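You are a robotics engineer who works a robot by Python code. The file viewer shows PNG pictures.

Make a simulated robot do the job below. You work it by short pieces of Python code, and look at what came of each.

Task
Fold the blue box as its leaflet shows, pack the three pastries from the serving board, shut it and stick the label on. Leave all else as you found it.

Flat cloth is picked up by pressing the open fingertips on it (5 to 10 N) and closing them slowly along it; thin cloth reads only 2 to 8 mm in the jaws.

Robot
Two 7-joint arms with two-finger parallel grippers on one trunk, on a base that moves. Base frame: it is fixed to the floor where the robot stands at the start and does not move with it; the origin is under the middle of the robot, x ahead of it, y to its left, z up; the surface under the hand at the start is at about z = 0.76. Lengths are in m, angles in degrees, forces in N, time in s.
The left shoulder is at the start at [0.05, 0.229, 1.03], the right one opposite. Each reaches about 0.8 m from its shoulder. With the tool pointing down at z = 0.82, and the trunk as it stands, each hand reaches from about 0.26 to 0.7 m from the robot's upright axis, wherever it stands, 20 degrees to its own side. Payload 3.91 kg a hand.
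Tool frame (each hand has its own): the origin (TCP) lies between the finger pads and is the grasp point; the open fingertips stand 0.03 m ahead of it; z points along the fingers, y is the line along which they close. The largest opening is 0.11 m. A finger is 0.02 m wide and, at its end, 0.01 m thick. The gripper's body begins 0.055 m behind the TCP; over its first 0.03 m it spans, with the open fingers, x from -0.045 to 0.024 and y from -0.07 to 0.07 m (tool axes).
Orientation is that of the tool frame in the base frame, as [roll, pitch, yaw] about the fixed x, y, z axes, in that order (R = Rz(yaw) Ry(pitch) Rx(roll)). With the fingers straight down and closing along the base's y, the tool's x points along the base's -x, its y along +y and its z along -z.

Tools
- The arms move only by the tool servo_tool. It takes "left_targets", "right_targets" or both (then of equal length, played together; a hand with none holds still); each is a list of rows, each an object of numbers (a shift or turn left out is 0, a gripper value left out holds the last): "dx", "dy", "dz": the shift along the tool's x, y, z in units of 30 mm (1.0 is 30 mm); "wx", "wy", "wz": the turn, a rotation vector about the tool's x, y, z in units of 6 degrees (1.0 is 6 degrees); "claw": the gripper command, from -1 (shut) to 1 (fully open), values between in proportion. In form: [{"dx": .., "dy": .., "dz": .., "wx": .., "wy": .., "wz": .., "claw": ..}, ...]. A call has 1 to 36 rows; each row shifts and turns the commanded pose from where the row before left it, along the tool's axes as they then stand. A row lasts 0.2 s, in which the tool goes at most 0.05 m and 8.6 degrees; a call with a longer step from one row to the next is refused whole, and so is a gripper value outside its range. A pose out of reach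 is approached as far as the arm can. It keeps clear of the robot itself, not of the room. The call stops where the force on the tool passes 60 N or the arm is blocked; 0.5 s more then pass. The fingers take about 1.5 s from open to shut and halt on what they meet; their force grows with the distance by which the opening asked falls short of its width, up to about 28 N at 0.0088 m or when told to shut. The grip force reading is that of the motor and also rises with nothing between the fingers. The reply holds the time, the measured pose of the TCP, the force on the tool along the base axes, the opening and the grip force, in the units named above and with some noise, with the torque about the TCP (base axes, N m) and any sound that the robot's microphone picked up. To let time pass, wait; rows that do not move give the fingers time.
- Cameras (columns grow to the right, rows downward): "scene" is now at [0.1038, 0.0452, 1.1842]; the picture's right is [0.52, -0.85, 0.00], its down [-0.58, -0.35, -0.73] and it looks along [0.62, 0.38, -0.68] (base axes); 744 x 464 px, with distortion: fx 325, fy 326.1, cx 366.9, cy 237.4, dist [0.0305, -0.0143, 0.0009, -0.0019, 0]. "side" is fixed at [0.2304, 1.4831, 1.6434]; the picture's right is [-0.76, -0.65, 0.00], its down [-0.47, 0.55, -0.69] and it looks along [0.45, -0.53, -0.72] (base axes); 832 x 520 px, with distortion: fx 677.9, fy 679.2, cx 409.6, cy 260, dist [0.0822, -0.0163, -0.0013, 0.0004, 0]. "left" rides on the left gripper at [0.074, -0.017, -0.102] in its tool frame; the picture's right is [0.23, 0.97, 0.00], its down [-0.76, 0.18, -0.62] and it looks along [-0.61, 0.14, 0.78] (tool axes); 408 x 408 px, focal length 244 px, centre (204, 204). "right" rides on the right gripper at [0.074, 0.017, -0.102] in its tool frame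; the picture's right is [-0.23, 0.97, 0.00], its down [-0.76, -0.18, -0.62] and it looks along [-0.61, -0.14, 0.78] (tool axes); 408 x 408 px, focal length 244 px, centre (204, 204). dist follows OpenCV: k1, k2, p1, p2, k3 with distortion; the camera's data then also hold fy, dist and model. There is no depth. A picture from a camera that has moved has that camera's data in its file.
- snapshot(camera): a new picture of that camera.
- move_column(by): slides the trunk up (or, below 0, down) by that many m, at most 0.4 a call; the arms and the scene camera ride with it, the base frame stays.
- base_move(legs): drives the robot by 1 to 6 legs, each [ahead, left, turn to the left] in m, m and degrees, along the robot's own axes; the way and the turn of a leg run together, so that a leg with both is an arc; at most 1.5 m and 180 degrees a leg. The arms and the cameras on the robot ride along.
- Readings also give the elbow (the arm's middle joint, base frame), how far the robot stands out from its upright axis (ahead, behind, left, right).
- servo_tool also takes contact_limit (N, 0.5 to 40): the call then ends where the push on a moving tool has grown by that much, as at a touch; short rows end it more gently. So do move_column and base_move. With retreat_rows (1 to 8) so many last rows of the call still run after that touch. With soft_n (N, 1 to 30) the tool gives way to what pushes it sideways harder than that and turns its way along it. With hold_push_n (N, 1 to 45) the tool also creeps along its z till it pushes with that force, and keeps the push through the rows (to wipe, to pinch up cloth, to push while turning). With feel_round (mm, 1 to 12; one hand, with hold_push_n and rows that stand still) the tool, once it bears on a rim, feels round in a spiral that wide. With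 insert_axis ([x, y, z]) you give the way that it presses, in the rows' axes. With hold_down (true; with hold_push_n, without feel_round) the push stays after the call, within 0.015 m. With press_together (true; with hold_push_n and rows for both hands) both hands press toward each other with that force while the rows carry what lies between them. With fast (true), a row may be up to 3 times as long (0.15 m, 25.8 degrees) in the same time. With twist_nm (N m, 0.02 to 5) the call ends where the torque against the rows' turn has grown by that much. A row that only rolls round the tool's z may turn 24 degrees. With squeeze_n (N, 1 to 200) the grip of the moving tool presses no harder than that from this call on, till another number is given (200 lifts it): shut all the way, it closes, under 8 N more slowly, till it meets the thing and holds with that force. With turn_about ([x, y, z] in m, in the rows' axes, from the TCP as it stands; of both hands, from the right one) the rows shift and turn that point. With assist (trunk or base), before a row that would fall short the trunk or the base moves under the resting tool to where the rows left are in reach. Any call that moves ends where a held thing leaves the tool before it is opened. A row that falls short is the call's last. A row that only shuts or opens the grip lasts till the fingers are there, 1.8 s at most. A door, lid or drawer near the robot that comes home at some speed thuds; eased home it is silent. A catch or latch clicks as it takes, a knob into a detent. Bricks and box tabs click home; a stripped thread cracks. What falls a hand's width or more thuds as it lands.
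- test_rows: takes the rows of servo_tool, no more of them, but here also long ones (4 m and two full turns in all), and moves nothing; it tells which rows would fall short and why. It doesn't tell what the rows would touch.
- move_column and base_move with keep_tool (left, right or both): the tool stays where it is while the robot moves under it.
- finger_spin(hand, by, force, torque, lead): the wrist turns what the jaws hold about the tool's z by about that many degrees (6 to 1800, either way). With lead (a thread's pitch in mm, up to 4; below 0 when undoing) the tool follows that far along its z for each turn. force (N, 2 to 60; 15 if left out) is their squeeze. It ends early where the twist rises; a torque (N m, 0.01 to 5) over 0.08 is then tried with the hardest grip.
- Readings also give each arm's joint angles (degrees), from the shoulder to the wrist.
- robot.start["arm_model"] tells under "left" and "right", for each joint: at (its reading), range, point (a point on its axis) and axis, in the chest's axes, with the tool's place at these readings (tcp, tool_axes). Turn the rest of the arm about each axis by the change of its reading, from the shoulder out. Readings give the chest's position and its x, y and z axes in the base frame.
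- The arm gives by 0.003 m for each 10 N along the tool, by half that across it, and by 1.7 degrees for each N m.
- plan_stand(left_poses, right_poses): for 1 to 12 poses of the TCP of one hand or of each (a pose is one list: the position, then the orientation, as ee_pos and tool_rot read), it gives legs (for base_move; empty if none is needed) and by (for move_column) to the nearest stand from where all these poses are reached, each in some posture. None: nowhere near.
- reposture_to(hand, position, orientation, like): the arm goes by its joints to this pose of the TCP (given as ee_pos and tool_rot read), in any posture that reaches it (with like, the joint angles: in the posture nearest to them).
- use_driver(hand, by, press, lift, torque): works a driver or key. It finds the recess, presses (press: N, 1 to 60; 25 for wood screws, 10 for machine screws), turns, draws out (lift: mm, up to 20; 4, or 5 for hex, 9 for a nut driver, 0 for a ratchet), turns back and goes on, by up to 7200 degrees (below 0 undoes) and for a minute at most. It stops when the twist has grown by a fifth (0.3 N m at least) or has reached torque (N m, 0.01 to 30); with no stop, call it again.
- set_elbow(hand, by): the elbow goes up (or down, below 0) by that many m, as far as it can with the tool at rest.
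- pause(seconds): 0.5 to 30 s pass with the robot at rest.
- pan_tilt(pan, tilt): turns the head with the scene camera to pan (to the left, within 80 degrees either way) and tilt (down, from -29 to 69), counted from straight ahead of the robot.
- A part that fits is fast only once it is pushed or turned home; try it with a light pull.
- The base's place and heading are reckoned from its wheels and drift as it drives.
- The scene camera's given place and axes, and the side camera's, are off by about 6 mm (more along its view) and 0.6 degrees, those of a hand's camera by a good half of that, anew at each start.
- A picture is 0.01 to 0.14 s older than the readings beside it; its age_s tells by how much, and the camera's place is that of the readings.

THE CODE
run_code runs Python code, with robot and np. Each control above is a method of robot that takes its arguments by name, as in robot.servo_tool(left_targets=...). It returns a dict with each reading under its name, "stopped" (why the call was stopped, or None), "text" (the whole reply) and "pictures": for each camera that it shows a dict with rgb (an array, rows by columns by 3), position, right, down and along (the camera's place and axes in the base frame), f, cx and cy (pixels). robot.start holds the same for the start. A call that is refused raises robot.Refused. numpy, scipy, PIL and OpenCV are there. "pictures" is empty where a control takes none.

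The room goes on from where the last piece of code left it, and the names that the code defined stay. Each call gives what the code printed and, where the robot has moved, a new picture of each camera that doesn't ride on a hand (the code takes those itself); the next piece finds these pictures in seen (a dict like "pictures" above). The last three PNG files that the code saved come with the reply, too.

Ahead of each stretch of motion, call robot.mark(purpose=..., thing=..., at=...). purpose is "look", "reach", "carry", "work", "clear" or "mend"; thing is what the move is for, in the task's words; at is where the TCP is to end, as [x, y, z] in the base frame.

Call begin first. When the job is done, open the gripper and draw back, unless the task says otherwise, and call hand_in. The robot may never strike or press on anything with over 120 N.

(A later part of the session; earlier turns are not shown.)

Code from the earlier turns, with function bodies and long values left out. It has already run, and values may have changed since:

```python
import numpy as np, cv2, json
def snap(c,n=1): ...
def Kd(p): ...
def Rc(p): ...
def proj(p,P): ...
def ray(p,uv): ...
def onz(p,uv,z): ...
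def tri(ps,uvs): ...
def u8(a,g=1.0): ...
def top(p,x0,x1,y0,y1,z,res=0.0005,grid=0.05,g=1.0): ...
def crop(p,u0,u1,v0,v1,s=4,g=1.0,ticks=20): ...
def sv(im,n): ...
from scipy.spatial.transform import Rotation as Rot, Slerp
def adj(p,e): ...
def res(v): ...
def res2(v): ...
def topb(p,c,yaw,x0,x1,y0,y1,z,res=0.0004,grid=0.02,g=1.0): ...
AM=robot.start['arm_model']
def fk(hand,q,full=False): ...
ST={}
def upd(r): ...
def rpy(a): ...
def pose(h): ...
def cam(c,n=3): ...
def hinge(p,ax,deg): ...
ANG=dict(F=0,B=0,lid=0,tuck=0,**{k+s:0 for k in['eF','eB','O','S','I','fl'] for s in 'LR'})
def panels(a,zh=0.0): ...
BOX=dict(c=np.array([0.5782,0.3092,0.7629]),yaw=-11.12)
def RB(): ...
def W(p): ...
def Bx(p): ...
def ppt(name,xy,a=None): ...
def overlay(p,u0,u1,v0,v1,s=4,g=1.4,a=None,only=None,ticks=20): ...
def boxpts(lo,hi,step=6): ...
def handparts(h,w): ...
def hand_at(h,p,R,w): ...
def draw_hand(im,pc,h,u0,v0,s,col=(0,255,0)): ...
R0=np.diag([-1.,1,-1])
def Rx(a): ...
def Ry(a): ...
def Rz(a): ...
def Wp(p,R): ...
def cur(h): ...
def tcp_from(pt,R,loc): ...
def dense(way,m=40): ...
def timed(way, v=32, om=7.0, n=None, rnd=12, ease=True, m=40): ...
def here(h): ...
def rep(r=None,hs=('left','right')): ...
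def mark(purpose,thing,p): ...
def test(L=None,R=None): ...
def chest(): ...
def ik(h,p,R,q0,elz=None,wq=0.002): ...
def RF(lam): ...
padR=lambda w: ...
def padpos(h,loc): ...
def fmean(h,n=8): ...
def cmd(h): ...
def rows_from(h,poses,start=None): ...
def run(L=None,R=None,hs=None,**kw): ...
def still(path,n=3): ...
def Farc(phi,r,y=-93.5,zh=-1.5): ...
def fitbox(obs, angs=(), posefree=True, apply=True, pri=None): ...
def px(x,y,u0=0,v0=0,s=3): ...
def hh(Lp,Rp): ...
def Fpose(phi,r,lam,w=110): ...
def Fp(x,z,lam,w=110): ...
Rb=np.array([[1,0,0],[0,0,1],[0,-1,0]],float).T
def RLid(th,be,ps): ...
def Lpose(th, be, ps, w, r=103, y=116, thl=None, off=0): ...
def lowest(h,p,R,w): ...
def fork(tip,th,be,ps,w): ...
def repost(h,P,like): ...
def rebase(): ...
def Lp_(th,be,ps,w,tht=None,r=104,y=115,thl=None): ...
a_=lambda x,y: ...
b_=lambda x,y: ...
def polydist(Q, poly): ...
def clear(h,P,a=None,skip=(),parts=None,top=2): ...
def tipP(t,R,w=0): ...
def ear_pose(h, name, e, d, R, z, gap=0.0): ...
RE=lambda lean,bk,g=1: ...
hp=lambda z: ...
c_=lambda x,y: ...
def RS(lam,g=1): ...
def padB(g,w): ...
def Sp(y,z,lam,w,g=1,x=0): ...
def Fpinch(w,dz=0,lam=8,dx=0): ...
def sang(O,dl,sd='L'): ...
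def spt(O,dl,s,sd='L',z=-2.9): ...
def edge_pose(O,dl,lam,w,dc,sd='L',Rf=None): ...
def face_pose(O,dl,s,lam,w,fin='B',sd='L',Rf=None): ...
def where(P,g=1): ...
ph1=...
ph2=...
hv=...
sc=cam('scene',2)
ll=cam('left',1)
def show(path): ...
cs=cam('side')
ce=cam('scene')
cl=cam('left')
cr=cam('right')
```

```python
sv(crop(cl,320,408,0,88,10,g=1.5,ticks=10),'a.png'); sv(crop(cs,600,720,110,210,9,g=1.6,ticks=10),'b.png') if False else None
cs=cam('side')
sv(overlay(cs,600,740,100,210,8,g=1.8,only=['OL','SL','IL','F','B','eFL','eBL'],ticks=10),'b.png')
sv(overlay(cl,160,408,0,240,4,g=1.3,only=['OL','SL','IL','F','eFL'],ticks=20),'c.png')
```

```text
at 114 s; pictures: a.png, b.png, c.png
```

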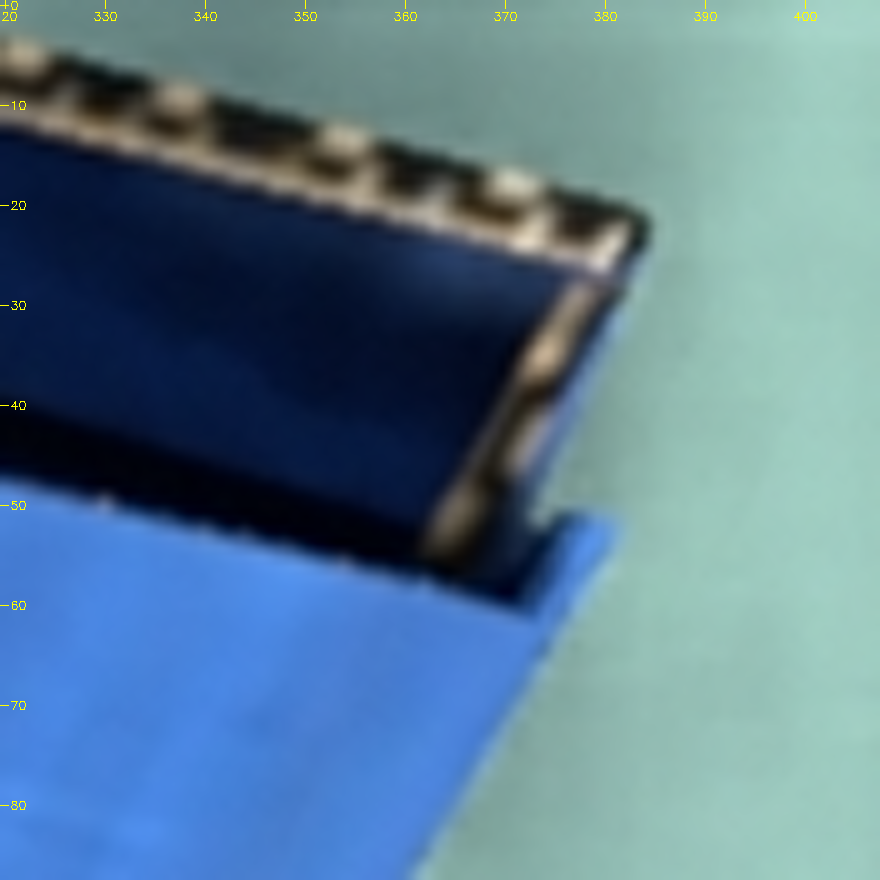

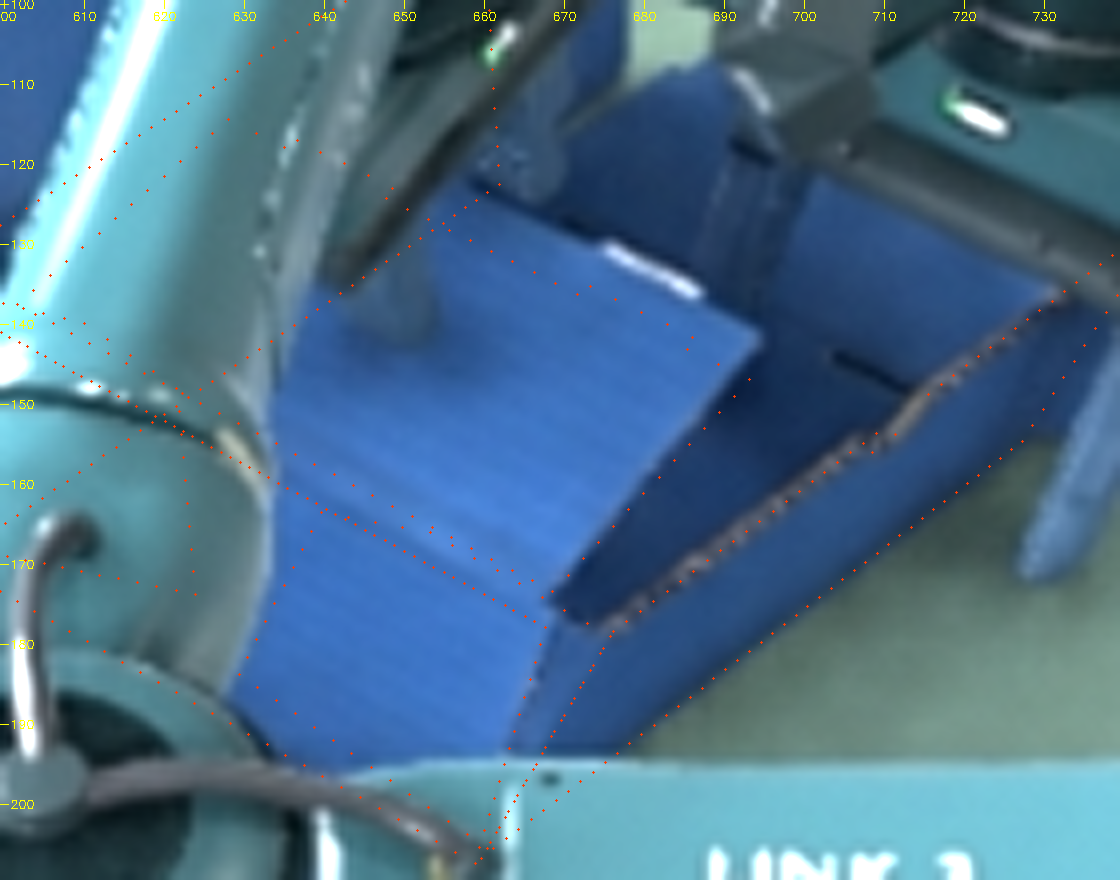

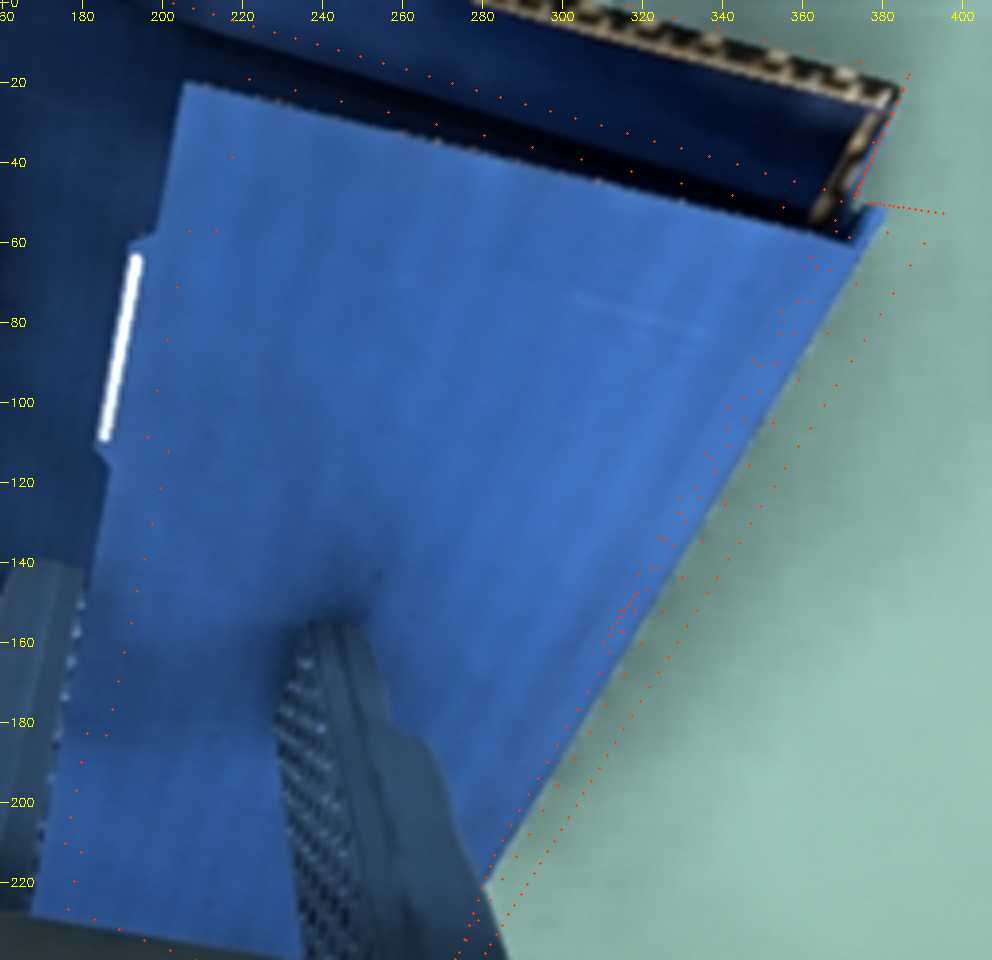

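```python
_pan=panels
def panels(a,zh=-1.5): return _pan(a,zh)
obs=[(cl,(205.5,19.5),'IL',(-71,279,-3)),(cl,(380.5,52),'OL',(-77,197,-3)),(ce,(341,280),'IL',(-71,279,-1.5)),(ce,(286,303.2),'OL',(-77,197,-3)),(cs,(694.5,141.5),'IL',(-71,279,-3)),
(cl,(384,21.5),'F',(-153.5,117.5,-3))]
fitbox(obs,('OL','SL','IL','F'),posefree=False,apply=False)
fitbox(obs,('OL','SL','IL','F'),posefree=True,apply=False,pri=0.7)
print(tri([cl,ce,cs],[(205.5,19.5),(341,280),(694.5,141.5)])[1], Bx(tri([cl,ce,cs],[(205.5,19.5),(341,280),(694.5,141.5)])[0]))
print(Bx(tri([cl,ce],[(380.5,52),(286,303.2)])[0]))
print(padpos('left',[0,16.6,30]),padpos('left',[0,26.6,30]))
```

```text
shift [0. 0. 0.] {'OL': np.float64(89.5), 'SL': np.float64(21.5), 'IL': np.float64(43.2), 'F': np.float64(84.1)} res [ 1.4 -3.8  1.2 -2.8 -0.1 -0.3  1.4  2.7  1.1 -0.4  0.9  0.5]
shift [ 1.3 -0.4  0. ] {'OL': np.float64(88.9), 'SL': np.float64(28.9), 'IL': np.float64(37.2), 'F': np.float64(83.0)} res [ 0.5 -0.3  0.2  0.7  0.6 -0.5  1.3  1.9  0.5 -0.4  0.1  0. ]
[0.0006900008847494519, 0.0008494927349554, 0.0005276302528120376] [-69.5376  50.4448 113.6368]
[-76.0166 122.8282  80.3381]
[ -0.9093  80.8163 100.9664] [-0.8704 89.2876 95.6526]
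at 114 s; pictures: none, as the robot has not moved
```

```python
ANG.update(OL=89,SL=29,IL=37,F=83.5)
mark('work','left inner wall of the blue box',hv[-1][0])
r=run(L=still(hv,2),hs=['left','right'])
print('R cmd',np.round(cmd('right')[0],1))
ce=cam('scene'); cl=cam('left'); cs=cam('side')
ANG.update(OL=89,SL=34,IL=41)
sv(overlay(ce,240,520,60,360,3,only=['OL','SL','IL','F','B','lid','tuck','flR','eBR','eFR']),'a.png'); sv(overlay(cl,0,408,0,300,3,g=1.3,ticks=40,only=['OL','SL','IL','F','eFL']),'b.png'); sv(overlay(cs,540,800,0,210,4,g=1.8,only=['OL','SL','IL','F','B','lid','tuck','flL','flR'],ticks=20),'c.png')
```

```text
left meas-cmd [-0.7 -0.4  2.4]
stopped: None
  > left joints allow a turn about the tool's z of: [60.0, -280.0]
left: tcp [ -0.7 104.8 126.2] rot [-0.1 -0.4 -0. ] w 58.0 g 0.0 F [ 0.4 -0.2  3.6] T [-0.15 -0.02  0.05] q [87.9, 29.5, -79.0, 100.7, -90.1, 100.0, -105.7] elb [-99. 382. 264.]
right: tcp [-59.6 -76.5  30.6] rot [ -0.2   0.1 -90.4] w 87.8 g 0.0 F [-8.3 -4.2 26. ] T [-0.12 -0.98 -0.24] q [81.9, 33.2, -90.1, 111.2, -97.6, 88.2, -14.7] elb [-152. -360.  233.]
t 116.9 chest z 1.0328
R cmd [-59.1 -77.   18.9]
at 117 s; pictures: scene, side, a.png, b.png, c.png
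```

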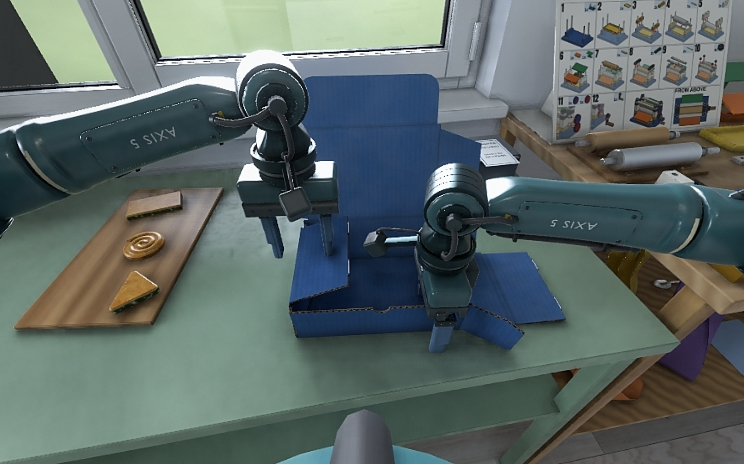

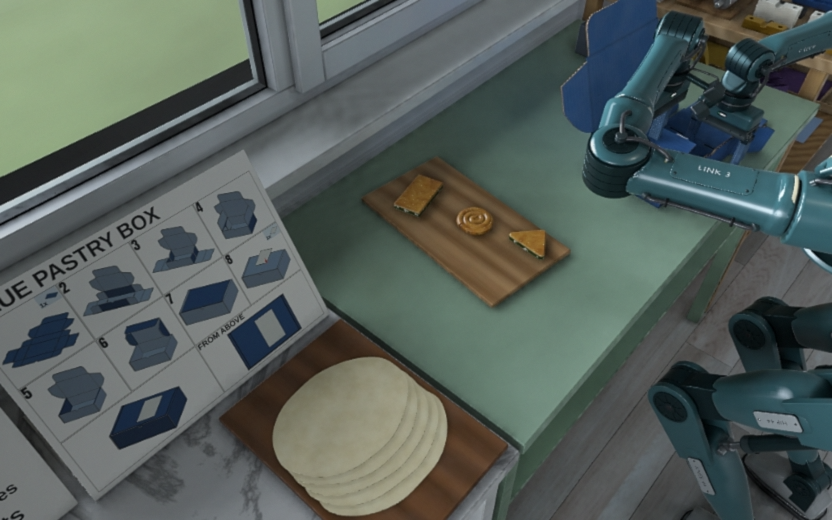

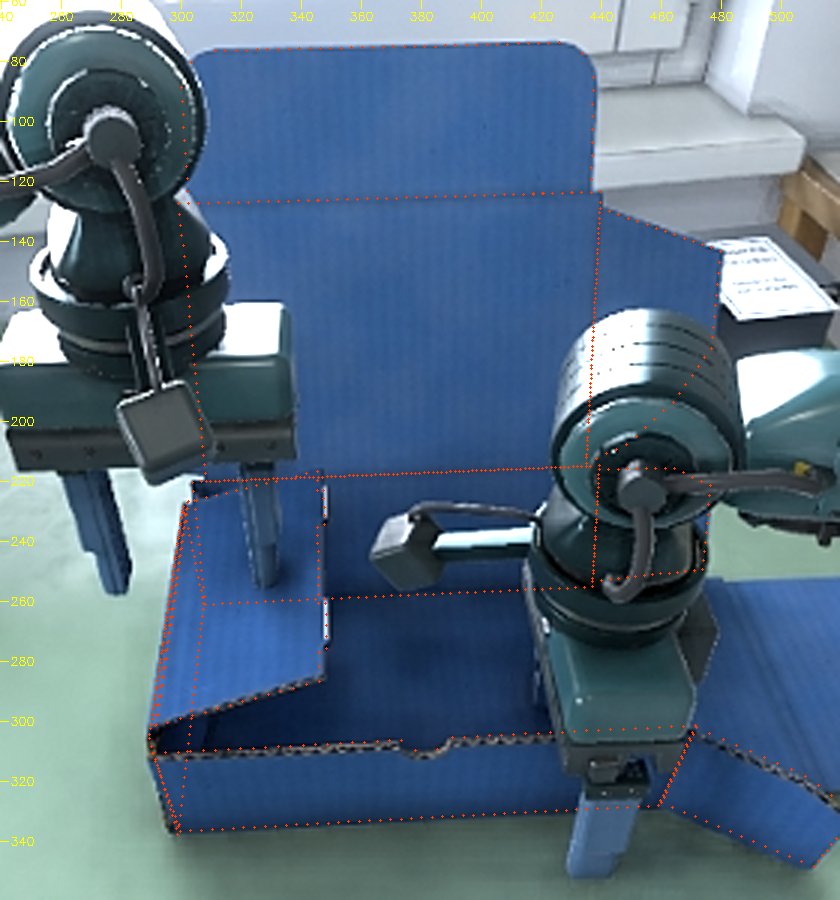

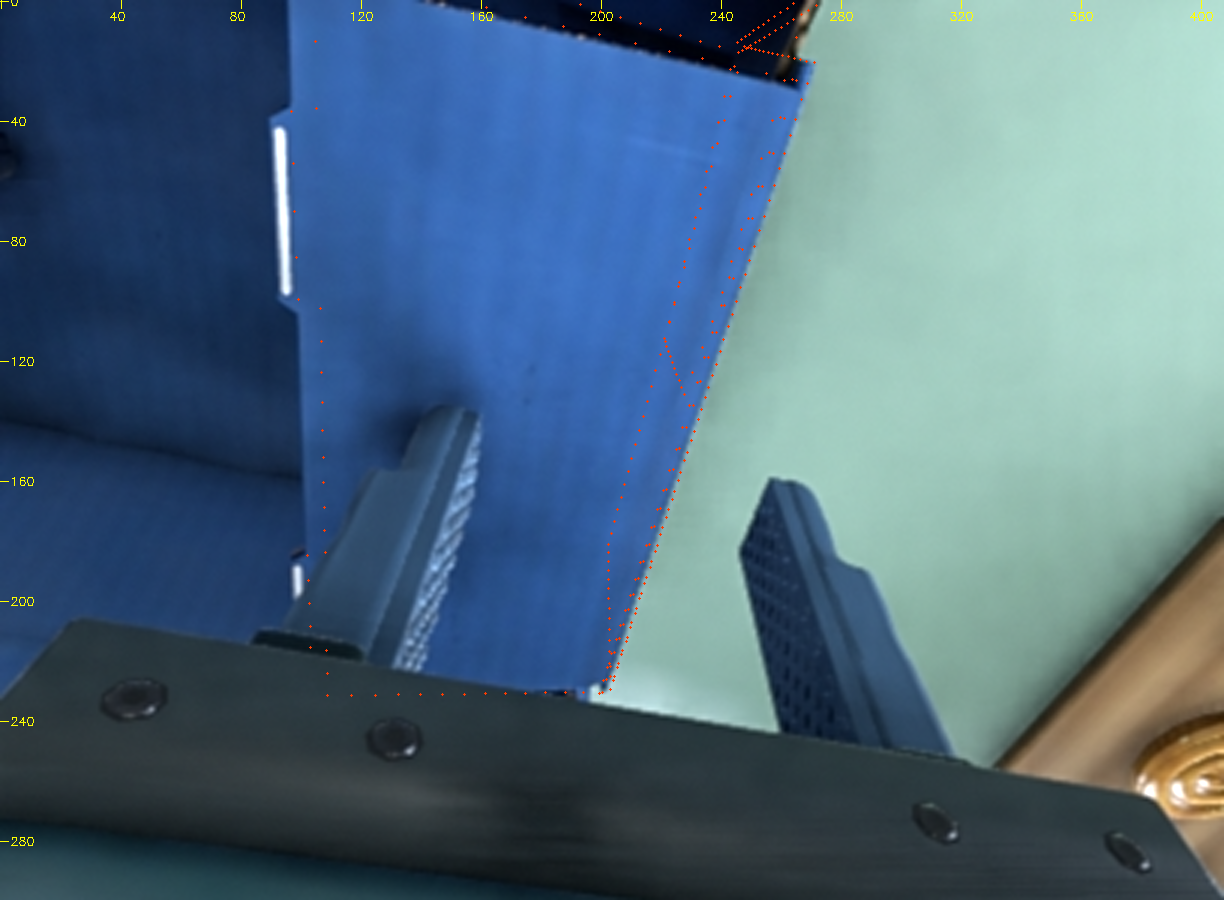

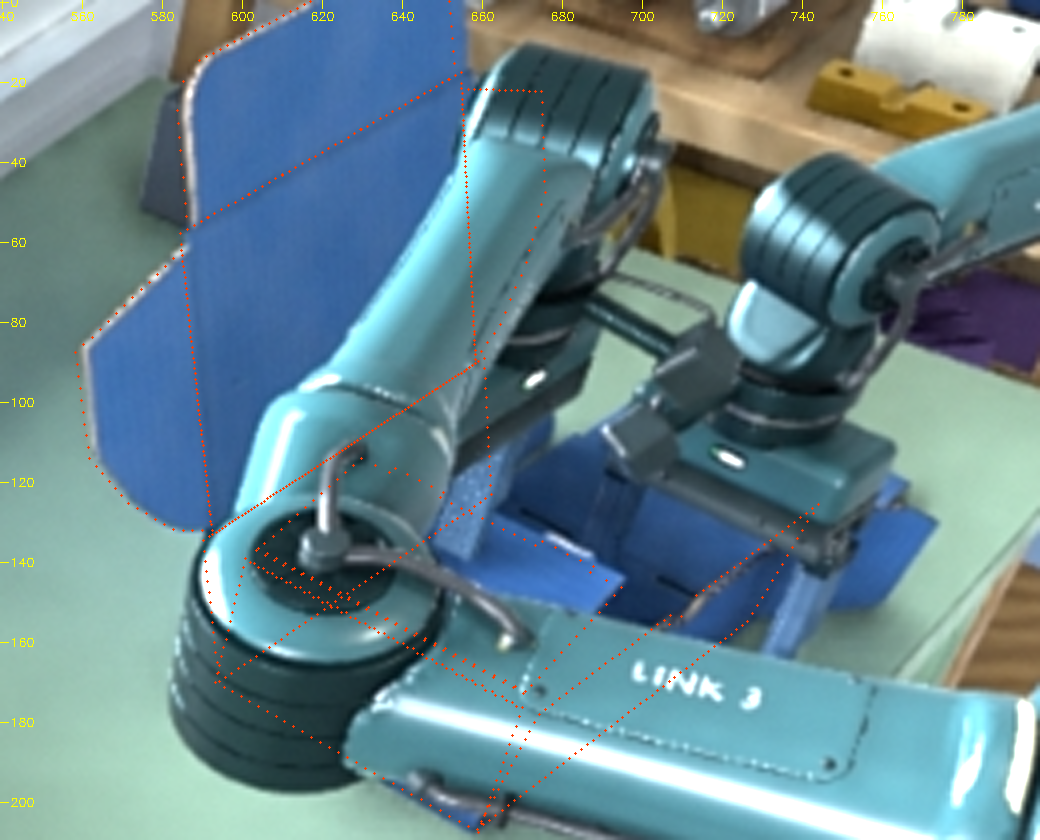

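```python
ANG.update(OL=91,SL=33,IL=41,B=70)
pr,Rr=cur('right')
Ra=RE(22,0,-1)
Rmid=Slerp([0,1],Rot.from_matrix([Rr,Ra]))
way=[(cmd('right')[0],cmd('right')[1],88),(pr+[0,0,8],Rr,88),(pr+[0,-4,85],Rr,84),tipP([-10,-150,135],Rmid(0.35).as_matrix(),45),
     tipP([90,-203,150],Rmid(0.85).as_matrix(),0),tipP([172,-203,152],Ra,0),tipP([172,-148,152],Ra,0)]
pa=timed(way,v=36,om=7.5,rnd=14)
# pull
fin=tipP([95,-148,160],Ra,0)
pb=timed([pa[-1],tipP([140,-148,156],Ra,0),fin],v=16,ease=True)
print(len(pa),len(pb))
q=ST['right_joint angles']
for i,P in enumerate(pa):
    q,e,el=ik('right',P[0],P[1],q)
    print(i,np.round(P[0]),round(P[2]),clear('right',P),hh(here('left'),P)[0],q,e,el)
for Bv in (70,75,80,85,87,89):
    a=dict(ANG,B=Bv); print(Bv,[ (round(P[0][0]),clear('right',P,a,top=1)[0]) for P in pb])
```

```text
19 7
0 [-59. -77.  35.] 88 [(4.0, 'base', 'fp'), (15.2, 'F', 'body')] 44.7 [ 82.2  33.3 -89.8 111.3 -96.8  88.7 -14.9] 0.0 [-155. -361.  235.]
1 [-60. -78.  64.] 87 [(15.8, 'F', 'fm'), (33.6, 'eFR', 'fm')] 30.5 [ 85.1  33.7 -87.6 112.3 -93.6  91.2 -14.3] 0.0 [-155. -363.  249.]
2 [-60. -80.  99.] 85 [(15.1, 'F', 'fm'), (31.7, 'eFR', 'fm')] 32.0 [ 88.4  33.9 -84.9 112.4 -89.2  94.4 -14.3] 0.0 [-155. -364.  266.]
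3 [-54. -89. 121.] 79 [(17.5, 'F', 'fm'), (24.9, 'eFR', 'fm')] 42.6 [ 90.3  35.6 -82.9 112.1 -87.1  95.8 -19.8] 0.0 [-160. -372.  275.]
4 [ -43. -105.  132.] 71 [(25.9, 'F', 'fm'), (27.4, 'eFR', 'fm')] 63.2 [ 90.8  38.6 -81.4 111.4 -86.7  95.5 -30.4] 0.0 [-170. -385.  278.]
5 [ -33. -122.  143.] 62 [(38.4, 'F', 'fm'), (39.8, 'eFR', 'fm')] 85.6 [ 91.1  41.5 -79.9 110.3 -86.1  95.2 -41.2] 0.0 [-180. -397.  279.]
6 [ -22. -138.  154.] 53 [(58.8, 'F', 'fm'), (59.8, 'eFR', 'fm')] 109.7 [ 91.4  44.  -78.4 108.6 -85.3  95.  -52.2] 0.0 [-189. -407.  281.]
7 [ -11. -154.  164.] 45 [(148.0, 'F', 'body'), (168.6, 'IL', 'fp')] 131.4 [ 91.4  45.9 -77.  106.2 -84.3  94.8 -63.3] 0.0 [-196. -414.  281.]
8 [   5. -164.  167.] 38 [(177.4, 'IL', 'fp'), (202.1, 'eFR', 'cam')] 147.1 [ 90.9  46.5 -76.1 102.7 -84.   94.  -74.3] 0.0 [-198. -417.  279.]
9 [  20. -173.  169.] 31 [(186.8, 'IL', 'fp'), (213.7, 'IL', 'fm')] 164.1 [ 90.3  46.5 -75.3  98.7 -83.5  93.3 -85.4] 0.0 [-199. -417.  277.]
10 [  36. -182.  171.] 23 [(197.1, 'IL', 'fp'), (220.6, 'IL', 'fm')] 182.3 [ 89.8  46.1 -74.5  94.1 -82.7  93.  -96.5] 0.0 [-197. -415.  275.]
11 [  52. -191.  173.] 16 [(208.2, 'IL', 'fp'), (228.1, 'IL', 'fm')] 199.5 [  89.4   45.3  -73.7   89.   -81.8   93.  -107.7] 0.0 [-194. -412.  274.]
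12 [  68. -201.  175.] 9 [(68.5, 'flR', 'body'), (97.4, 'lid', 'body')] 212.1 [  89.1   44.   -72.9   83.4  -80.9   93.5 -118.9] 0.0 [-189. -407.  273.]
13 [  84. -210.  178.] 2 [(35.4, 'flR', 'fp'), (43.0, 'flR', 'fm')] 225.7 [  89.    42.2  -72.2   76.9  -80.    94.5 -130.4] 0.0 [-182. -400.  273.]
14 [ 112. -213.  179.] 0 [(19.7, 'flR', 'fp'), (28.6, 'flR', 'fm')] 238.1 [  89.8   37.1  -72.2   65.7  -80.1   95.8 -142.4] 0.0 [-165. -379.  276.]
15 [ 147. -214.  179.] 0 [(16.2, 'flR', 'fp'), (25.4, 'flR', 'fm')] 252.5 [  91.5   29.   -72.6   48.9  -80.7   97.4 -156.3] 0.0 [-141. -342.  285.]
16 [ 171. -204.  180.] 0 [(20.7, 'flR', 'fp'), (29.6, 'flR', 'fm')] 255.6 [  93.6   20.   -73.3   32.4  -81.5   98.6 -167.8] 0.0 [-122. -297.  296.]
17 [ 172. -175.  180.] 0 [(15.2, 'flR', 'fp'), (16.7, 'flR', 'fm')] 230.1 [  93.3   18.3  -73.2   34.7  -81.4   97.3 -164. ] 0.0 [-119. -289.  294.]
18 [ 172. -159.  180.] 0 [(13.5, 'flR', 'fp'), (15.0, 'flR', 'fm')] 216.4 [  93.1   17.2  -73.2   35.6  -81.3   96.7 -162.2] 0.0 [-117. -283.  294.]
70 [(166, (7.5, 'flR', 'fp')), (154, (0.0, 'flR', 'fm')), (140, (0.0, 'flR', 'fm')), (127, (0.0, 'flR', 'fm')), (113, (8.9, 'flR', 'fm')), (101, (20.2, 'flR', 'fm')), (95, (26.2, 'flR', 'fm'))]
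75 [(166, (24.3, 'tuck', 'body')), (154, (13.1, 'flR', 'fp')), (140, (0.0, 'flR', 'fp')), (127, (0.0, 'flR', 'fm')), (113, (0.0, 'flR', 'fm')), (101, (6.3, 'flR', 'fm')), (95, (12.4, 'flR', 'fm'))]
80 [(166, (30.3, 'tuck', 'body')), (154, (25.0, 'tuck', 'body')), (140, (16.6, 'flR', 'fp')), (127, (3.1, 'flR', 'fp')), (113, (0.0, 'flR', 'fm')), (101, (0.0, 'flR', 'fm')), (95, (0.0, 'flR', 'fm'))]
85 [(166, (50.0, 'tuck', 'body')), (154, (37.9, 'tuck', 'body')), (140, (28.6, 'tuck', 'body')), (127, (20.5, 'flR', 'fp')), (113, (6.7, 'flR', 'fp')), (101, (0.0, 'flR', 'fm')), (95, (0.0, 'flR', 'fm'))]
87 [(166, (62.0, 'tuck', 'cam')), (154, (45.2, 'tuck', 'body')), (140, (34.4, 'tuck', 'body')), (127, (26.4, 'tuck', 'body')), (113, (13.8, 'flR', 'fp')), (101, (2.2, 'flR', 'fp')), (95, (0.0, 'flR', 'fm'))]
89 [(166, (61.8, 'tuck', 'cam')), (154, (62.2, 'tuck', 'cam')), (140, (41.3, 'tuck', 'body')), (127, (31.2, 'tuck', 'body')), (113, (20.9, 'flR', 'fp')), (101, (9.2, 'flR', 'fp')), (95, (3.1, 'flR', 'fm'))]
at 117 s; pictures: none, as the robot has not moved
```

```python
print(AM['right']['range'])
def RE2(lean,bk,yaw,g=-1): return Ry(-bk)@Rx(-lean*g)@Rz(yaw)@R0
q0=[90,40,-75,85,-82,93,-110]
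for nm,tip,le,bk in [('nudge',[155,-160,140],45,12),('nudge end',[95,-160,150],45,12),('bear0',[100,-170,10],47,0),('bear90',[20,-130,10],40,5),('bear172',[58,-65,10],25,20),('fear0',[-120,-165,10],35,0),('fear172',[-58,-65,10],20,-10),('edge',[0,-254,9],45,0)]:
    for yaw in (0,-30,-90):
        P=tipP(tip,RE2(le,bk,yaw),0); print(nm,yaw,*ik('right',P[0],P[1],q0))
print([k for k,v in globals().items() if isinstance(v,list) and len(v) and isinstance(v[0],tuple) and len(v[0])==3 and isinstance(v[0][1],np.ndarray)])
```

```text
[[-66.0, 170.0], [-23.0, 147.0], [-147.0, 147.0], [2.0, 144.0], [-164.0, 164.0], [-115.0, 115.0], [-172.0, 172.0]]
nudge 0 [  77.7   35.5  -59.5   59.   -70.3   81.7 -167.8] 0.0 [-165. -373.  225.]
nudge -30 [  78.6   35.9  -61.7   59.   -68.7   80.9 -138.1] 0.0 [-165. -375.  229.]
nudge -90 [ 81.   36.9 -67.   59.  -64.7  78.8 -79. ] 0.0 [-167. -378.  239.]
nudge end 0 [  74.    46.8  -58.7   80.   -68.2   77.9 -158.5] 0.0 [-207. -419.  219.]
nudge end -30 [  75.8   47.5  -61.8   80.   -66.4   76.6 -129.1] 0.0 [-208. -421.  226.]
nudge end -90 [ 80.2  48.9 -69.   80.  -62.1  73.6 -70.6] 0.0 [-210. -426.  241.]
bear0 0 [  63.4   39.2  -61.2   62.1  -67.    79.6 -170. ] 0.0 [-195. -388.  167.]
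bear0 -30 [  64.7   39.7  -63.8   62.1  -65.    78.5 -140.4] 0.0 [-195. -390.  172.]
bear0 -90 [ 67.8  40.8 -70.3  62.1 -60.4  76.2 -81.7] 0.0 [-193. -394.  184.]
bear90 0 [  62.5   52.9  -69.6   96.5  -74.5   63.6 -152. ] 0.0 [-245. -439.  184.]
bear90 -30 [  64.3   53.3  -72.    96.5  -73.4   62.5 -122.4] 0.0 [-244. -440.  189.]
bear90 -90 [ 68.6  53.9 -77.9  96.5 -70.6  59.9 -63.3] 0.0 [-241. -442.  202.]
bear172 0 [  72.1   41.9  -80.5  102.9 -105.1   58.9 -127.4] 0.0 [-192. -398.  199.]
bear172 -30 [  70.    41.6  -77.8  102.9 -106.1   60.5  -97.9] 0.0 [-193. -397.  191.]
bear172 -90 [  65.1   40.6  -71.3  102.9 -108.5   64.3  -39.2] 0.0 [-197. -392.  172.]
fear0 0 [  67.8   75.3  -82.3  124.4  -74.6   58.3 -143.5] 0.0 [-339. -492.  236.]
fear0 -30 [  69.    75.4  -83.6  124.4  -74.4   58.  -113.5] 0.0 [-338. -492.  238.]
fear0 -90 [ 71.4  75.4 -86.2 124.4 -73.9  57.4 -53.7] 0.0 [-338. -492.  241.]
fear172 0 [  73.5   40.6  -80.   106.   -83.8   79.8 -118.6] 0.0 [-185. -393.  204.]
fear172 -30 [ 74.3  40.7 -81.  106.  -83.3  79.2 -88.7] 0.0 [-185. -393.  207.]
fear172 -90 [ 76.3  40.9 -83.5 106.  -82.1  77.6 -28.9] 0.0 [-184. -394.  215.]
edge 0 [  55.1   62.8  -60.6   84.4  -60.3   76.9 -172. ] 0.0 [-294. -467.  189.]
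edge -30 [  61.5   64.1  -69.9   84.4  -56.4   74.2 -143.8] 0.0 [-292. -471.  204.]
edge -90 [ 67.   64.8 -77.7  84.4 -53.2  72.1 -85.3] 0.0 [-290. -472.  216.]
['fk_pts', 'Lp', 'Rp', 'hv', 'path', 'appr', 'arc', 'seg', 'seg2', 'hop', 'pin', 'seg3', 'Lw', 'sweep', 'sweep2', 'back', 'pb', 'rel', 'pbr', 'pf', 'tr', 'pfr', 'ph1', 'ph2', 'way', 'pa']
at 117 s; pictures: none, as the robot has not moved
```

```python
Ra=RE2(42,10,-35)
Rmid=Slerp([0,1],Rot.from_matrix([Rr,Ra]))
way=[(cmd('right')[0],cmd('right')[1],88),(pr+[0,0,8],Rr,88),(pr+[0,-3,88],Rr,86),tipP([10,-160,130],Rmid(0.5).as_matrix(),35),
     tipP([105,-200,140],Rmid(0.95).as_matrix(),0),tipP([158,-200,140],Ra,0),tipP([158,-156,140],Ra,0)]
pa=timed(way,v=36,om=7.5,rnd=14)
fin=tipP([93,-156,148],Ra,0)
pb=timed([pa[-1],fin],v=14,ease=True)
print(len(pa),len(pb))
q=ST['right_joint angles']
for i,P in enumerate(pa):
    q,e,el=ik('right',P[0],P[1],q)
    print(i,np.round(P[0]),round(P[2]),clear('right',P),hh(here('left'),P)[0],q,e,el)
for Bv in (70,80,85,86,87,88,89):
    a=dict(ANG,B=Bv); print(Bv,[ (round(P[0][0]),)+clear('right',P,a,top=1)[0][:2] for P in pb])
```

```text
17 7
0 [-59. -77.  34.] 88 [(3.5, 'base', 'fp'), (14.8, 'F', 'body')] 45.0 [ 82.1  33.3 -89.8 111.2 -96.8  88.7 -14.9] 0.0 [-155. -361.  234.]
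1 [-60. -77.  63.] 87 [(16.1, 'F', 'fm'), (32.6, 'base', 'fp')] 30.4 [ 84.9  33.7 -87.7 112.3 -93.8  91.1 -14.3] 0.0 [-155. -363.  248.]
2 [-60. -79.  96.] 87 [(15.8, 'F', 'fm'), (32.9, 'eFR', 'fm')] 31.1 [ 88.2  33.8 -85.1 112.4 -89.6  94.2 -14.2] 0.0 [-154. -363.  264.]
3 [-55. -86. 121.] 83 [(18.1, 'F', 'fm'), (28.6, 'eFR', 'fm')] 40.7 [ 90.2  35.4 -82.8 112.4 -87.3  95.3 -17.5] 0.0 [-159. -371.  275.]
4 [ -43. -103.  129.] 73 [(20.5, 'F', 'fm'), (22.1, 'eFR', 'fm')] 66.9 [ 89.8  40.  -81.  112.9 -88.   92.7 -27.1] 0.0 [-174. -391.  273.]
5 [ -30. -121.  136.] 63 [(31.9, 'F', 'fm'), (33.2, 'eFR', 'fm')] 94.5 [ 89.1  44.5 -79.  112.7 -87.9  89.8 -37.4] 0.0 [-190. -409.  271.]
6 [ -18. -139.  144.] 53 [(50.9, 'F', 'fm'), (51.7, 'eFR', 'fm')] 122.9 [ 88.1  48.5 -77.  111.5 -87.   86.8 -48. ] 0.0 [-206. -424.  268.]
7 [  -5. -156.  152.] 43 [(131.6, 'F', 'body'), (169.4, 'IL', 'fp')] 151.5 [ 86.9  51.9 -74.9 109.4 -85.   84.  -59.2] 0.0 [-221. -436.  265.]
8 [  10. -172.  158.] 33 [(146.5, 'F', 'body'), (185.0, 'IL', 'fp')] 176.9 [ 85.4  54.2 -72.9 106.  -82.4  81.5 -70.7] 0.0 [-231. -444.  261.]
9 [  30. -183.  159.] 26 [(195.1, 'IL', 'fp'), (209.9, 'IL', 'fm')] 198.5 [ 83.5  54.4 -71.2 100.7 -79.7  79.3 -82.4] 0.0 [-232. -444.  255.]
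10 [  51. -194.  160.] 18 [(205.8, 'IL', 'fp'), (218.1, 'IL', 'fm')] 217.4 [ 81.7  53.6 -69.3  94.3 -76.5  78.1 -94.5] 0.0 [-230. -442.  249.]
11 [  72. -204.  161.] 11 [(32.9, 'flR', 'fp'), (76.8, 'flR', 'body')] 231.1 [  80.1   51.9  -67.3   86.9  -72.9   78.3 -106.7] 0.0 [-223. -436.  243.]
12 [  92. -215.  162.] 3 [(23.7, 'flR', 'fp'), (32.7, 'flR', 'fm')] 246.3 [  79.    49.2  -65.3   78.2  -69.5   79.9 -118.9] 0.0 [-213. -427.  238.]
13 [ 121. -220.  162.] 0 [(15.0, 'flR', 'fp'), (21.5, 'flR', 'fm')] 259.8 [  79.7   43.9  -64.5   66.9  -68.1   82.6 -128.3] 0.0 [-192. -407.  237.]
14 [ 150. -216.  162.] 0 [(18.1, 'flR', 'fp'), (20.1, 'flR', 'fm')] 268.8 [  81.7   37.   -64.6   54.4  -68.1   85.  -135.4] 0.0 [-167. -379.  242.]
15 [ 154. -191.  162.] 0 [(9.0, 'flR', 'fp'), (10.2, 'flR', 'fm')] 249.4 [  81.7   35.   -65.1   55.5  -68.7   83.1 -132.9] 0.0 [-161. -370.  241.]
16 [ 154. -176.  162.] 0 [(2.5, 'flR', 'fp'), (3.2, 'flR', 'fm')] 236.5 [  81.6   34.2  -65.4   57.   -69.1   81.9 -131.1] 0.0 [-158. -367.  241.]
70 [(149, 0.0, 'flR'), (139, 0.0, 'flR'), (127, 0.0, 'flR'), (116, 0.0, 'flR'), (104, 8.6, 'flR'), (94, 18.3, 'flR'), (89, 23.5, 'flR')]
80 [(149, 26.5, 'flR'), (139, 17.3, 'flR'), (127, 6.6, 'flR'), (116, 0.0, 'flR'), (104, 0.0, 'flR'), (94, 0.0, 'flR'), (89, 0.0, 'flR')]
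85 [(149, 39.0, 'flR'), (139, 31.3, 'flR'), (127, 20.1, 'flR'), (116, 8.9, 'flR'), (104, 0.0, 'flR'), (94, 0.0, 'flR'), (89, 0.0, 'flR')]
86 [(149, 40.9, 'flR'), (139, 34.1, 'flR'), (127, 22.9, 'flR'), (116, 11.6, 'flR'), (104, 0.7, 'flR'), (94, 0.0, 'flR'), (89, 0.0, 'flR')]
87 [(149, 43.0, 'flR'), (139, 37.0, 'flR'), (127, 25.6, 'flR'), (116, 14.3, 'flR'), (104, 3.0, 'flR'), (94, 0.0, 'flR'), (89, 0.0, 'flR')]
88 [(149, 45.3, 'flR'), (139, 39.3, 'flR'), (127, 28.5, 'flR'), (116, 17.1, 'flR'), (104, 5.8, 'flR'), (94, 0.0, 'flR'), (89, 0.0, 'flR')]
89 [(149, 47.6, 'flR'), (139, 41.3, 'flR'), (127, 31.3, 'flR'), (116, 19.9, 'flR'), (104, 8.6, 'flR'), (94, 0.0, 'flR'), (89, 0.0, 'flR')]
at 117 s; pictures: none, as the robot has not moved
```

```python
way=[(cmd('right')[0],cmd('right')[1],88),(pr+[0,0,8],Rr,88),(pr+[0,-3,88],Rr,86),tipP([10,-160,130],Rmid(0.5).as_matrix(),35),
     tipP([105,-202,140],Rmid(0.95).as_matrix(),0),tipP([163,-202,140],Ra,0),tipP([163,-156,140],Ra,0),tipP([150,-156,141],Ra,0)]
pa=timed(way,v=36,om=7.5,rnd=12)
pa=[(pr+[0,0,1],Rr,88)]+pa[1:] if pa[0][0][2]>pr[2] else pa
fin=tipP([97,-156,148],Ra,0)
pb=timed([pa[-1],fin],v=14,ease=True)
mark('work','back wall of the blue box',fin[0])
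r=run(R=still(pa+pb,2),hs=['left','right'])
ce=cam('scene'); cl=cam('left'); cs=cam('side'); cr=cam('right')
ANG.update(B=87)
sv(overlay(ce,240,560,30,360,3,only=['OL','SL','IL','F','B','lid','tuck','flR','eBR','eFR','OR','IR','base']),'a.png'); sv(overlay(cr,0,408,0,408,2,g=1.3,ticks=40),'b.png'); sv(overlay(cs,540,800,0,210,4,g=1.8,only=['OL','SL','IL','F','B','lid','tuck','flL','flR'],ticks=20),'c.png')
```

```text
right meas-cmd [ 0.4 -1.9 -1.3]
stopped: None
  > right joints allow a turn about the tool's z of: [320.0, -50.0]
left: tcp [  0.3 104.9 124.9] rot [-0.   0.1 -0. ] w 57.9 g 0.2 F [-0.9  0.2  1.6] T [-0.06  0.06 -0.03] q [88.2, 29.5, -78.8, 100.5, -89.7, 100.4, -105.9] elb [-98. 381. 261.]
right: tcp [  93.6 -178.   168.7] rot [ 41.   13.9 -26.2] w 0.1 g 21.8 F [-0.7 -1.  -0.3] T [ 0.01  0.03 -0.02] q [79.6, 46.4, -65.6, 79.4, -67.0, 77.7, -120.9] elb [-201. -417.  232.]
t 122.0 chest z 1.0289
at 122 s; pictures: scene, side, a.png, b.png, c.png
```

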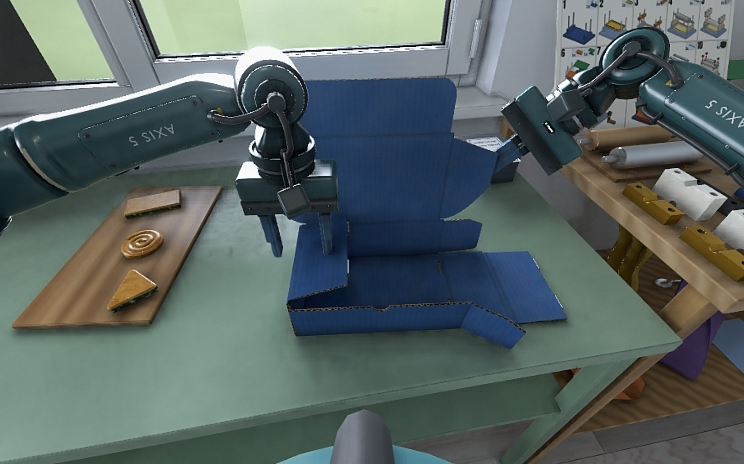

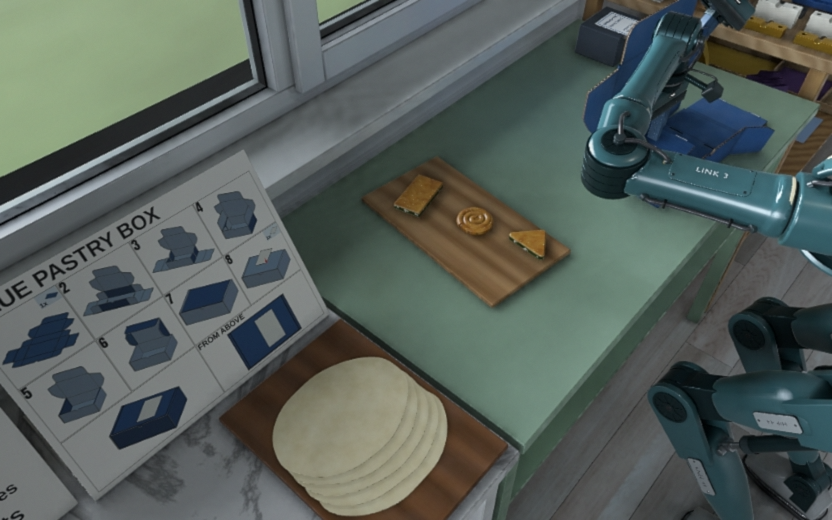

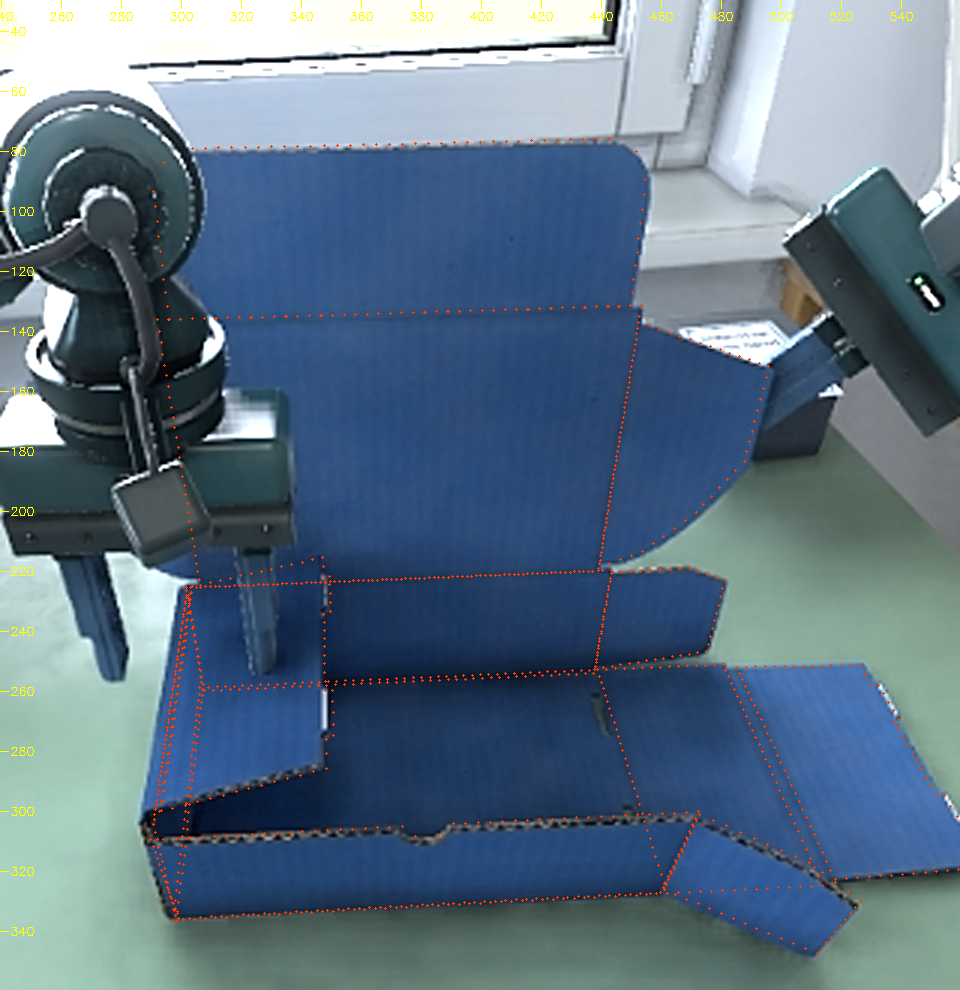

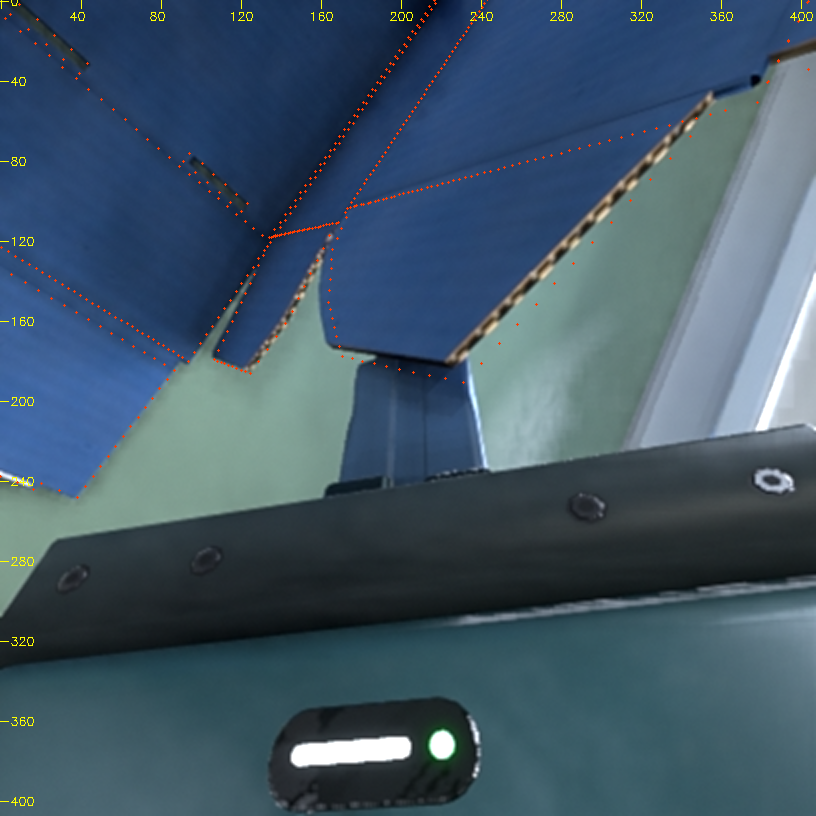

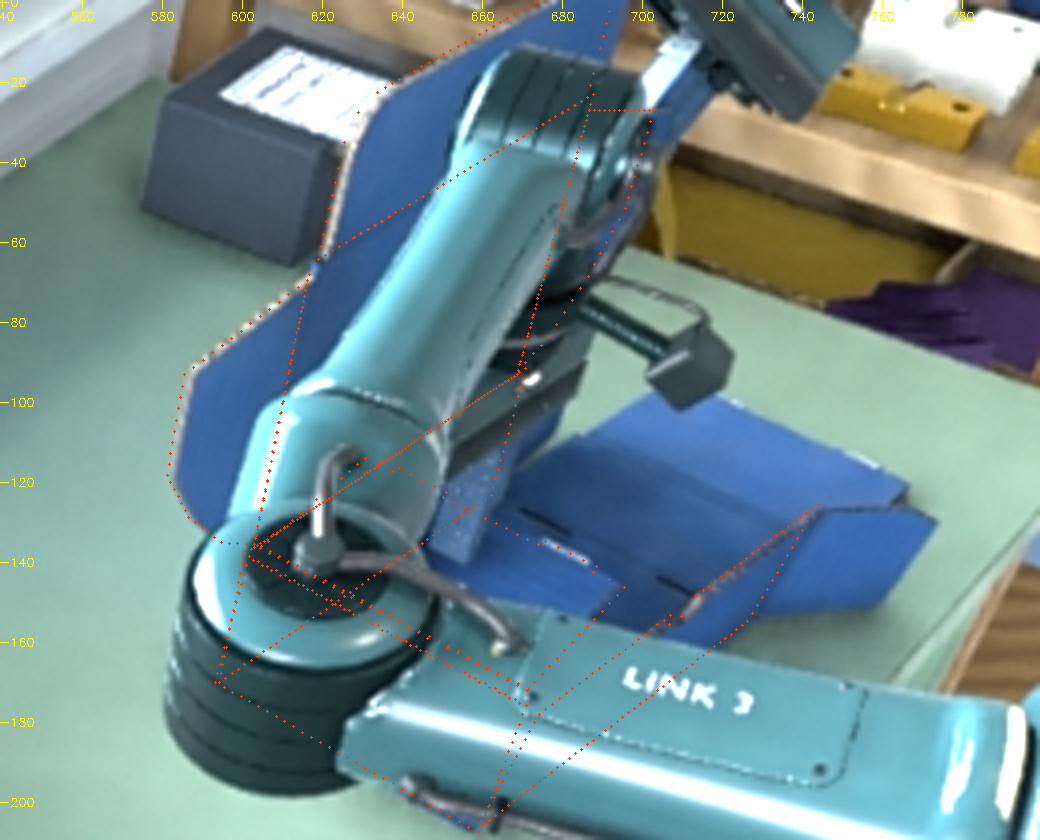

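```python
def PAB(ya,yb,z,g=1,x=0,R=None):
    R=R0 if R is None else R
    return (np.array([x,g*(ya+yb)/2,z])-R@np.array([0,0,30.]),R,yb-ya)
ROLL=[(74,132,88),(71.5,129.5,78),(71,125.8,67),(73.5,124.5,57),(78,123.5,49),(84,123,42.5),(91,122.5,37.5),(98,122.5,35),(104,122.5,34),(109,122,34),(113.6,120.6,34),(113.6,120.6,34),(113.6,120.6,31),(113.6,120.6,28.5)]
roll=[PAB(*x) for x in ROLL]
mark('work','left inner wall of the blue box',roll[-1][0])
r=run(L=still(roll,2),hs=['left','right'])
ce=cam('scene'); cl=cam('left'); cs=cam('side'); cr=cam('right')
ANG.update(OL=90,SL=90,IL=91.5,eFL=90,eBL=90)
sv(crop(ce,260,400,190,350,7,g=1.7),'a.png'); sv(crop(cl,0,408,0,300,3,g=1.5,ticks=40),'b.png'); sv(crop(cr,0,408,0,408,2,g=1.3,ticks=40),'c.png')
```

```text
left meas-cmd [ 0.1 -1.5  7.2]
stopped: None
  > left joints allow a turn about the tool's z of: [60.0, -280.0]
left: tcp [  0.1 115.6  65.7] rot [-1.1 -0.1 -0.5] w 15.9 g 21.0 F [-1.1 -1.7 16.9] T [-0.4   0.16  0.  ] q [82.1, 32.6, -82.0, 102.6, -95.5, 94.0, -107.9] elb [-111.  398.  233.]
right: tcp [  93.2 -177.7  169.7] rot [ 41.2  13.8 -26.2] w 0.1 g 21.8 F [1.  0.2 0.6] T [-0.01 -0.02  0.  ] q [79.5, 46.4, -65.6, 79.4, -67.0, 77.7, -121.0] elb [-201. -417.  232.]
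t 125.3 chest z 1.0286
at 125 s; pictures: scene, side, a.png, b.png, c.png
```

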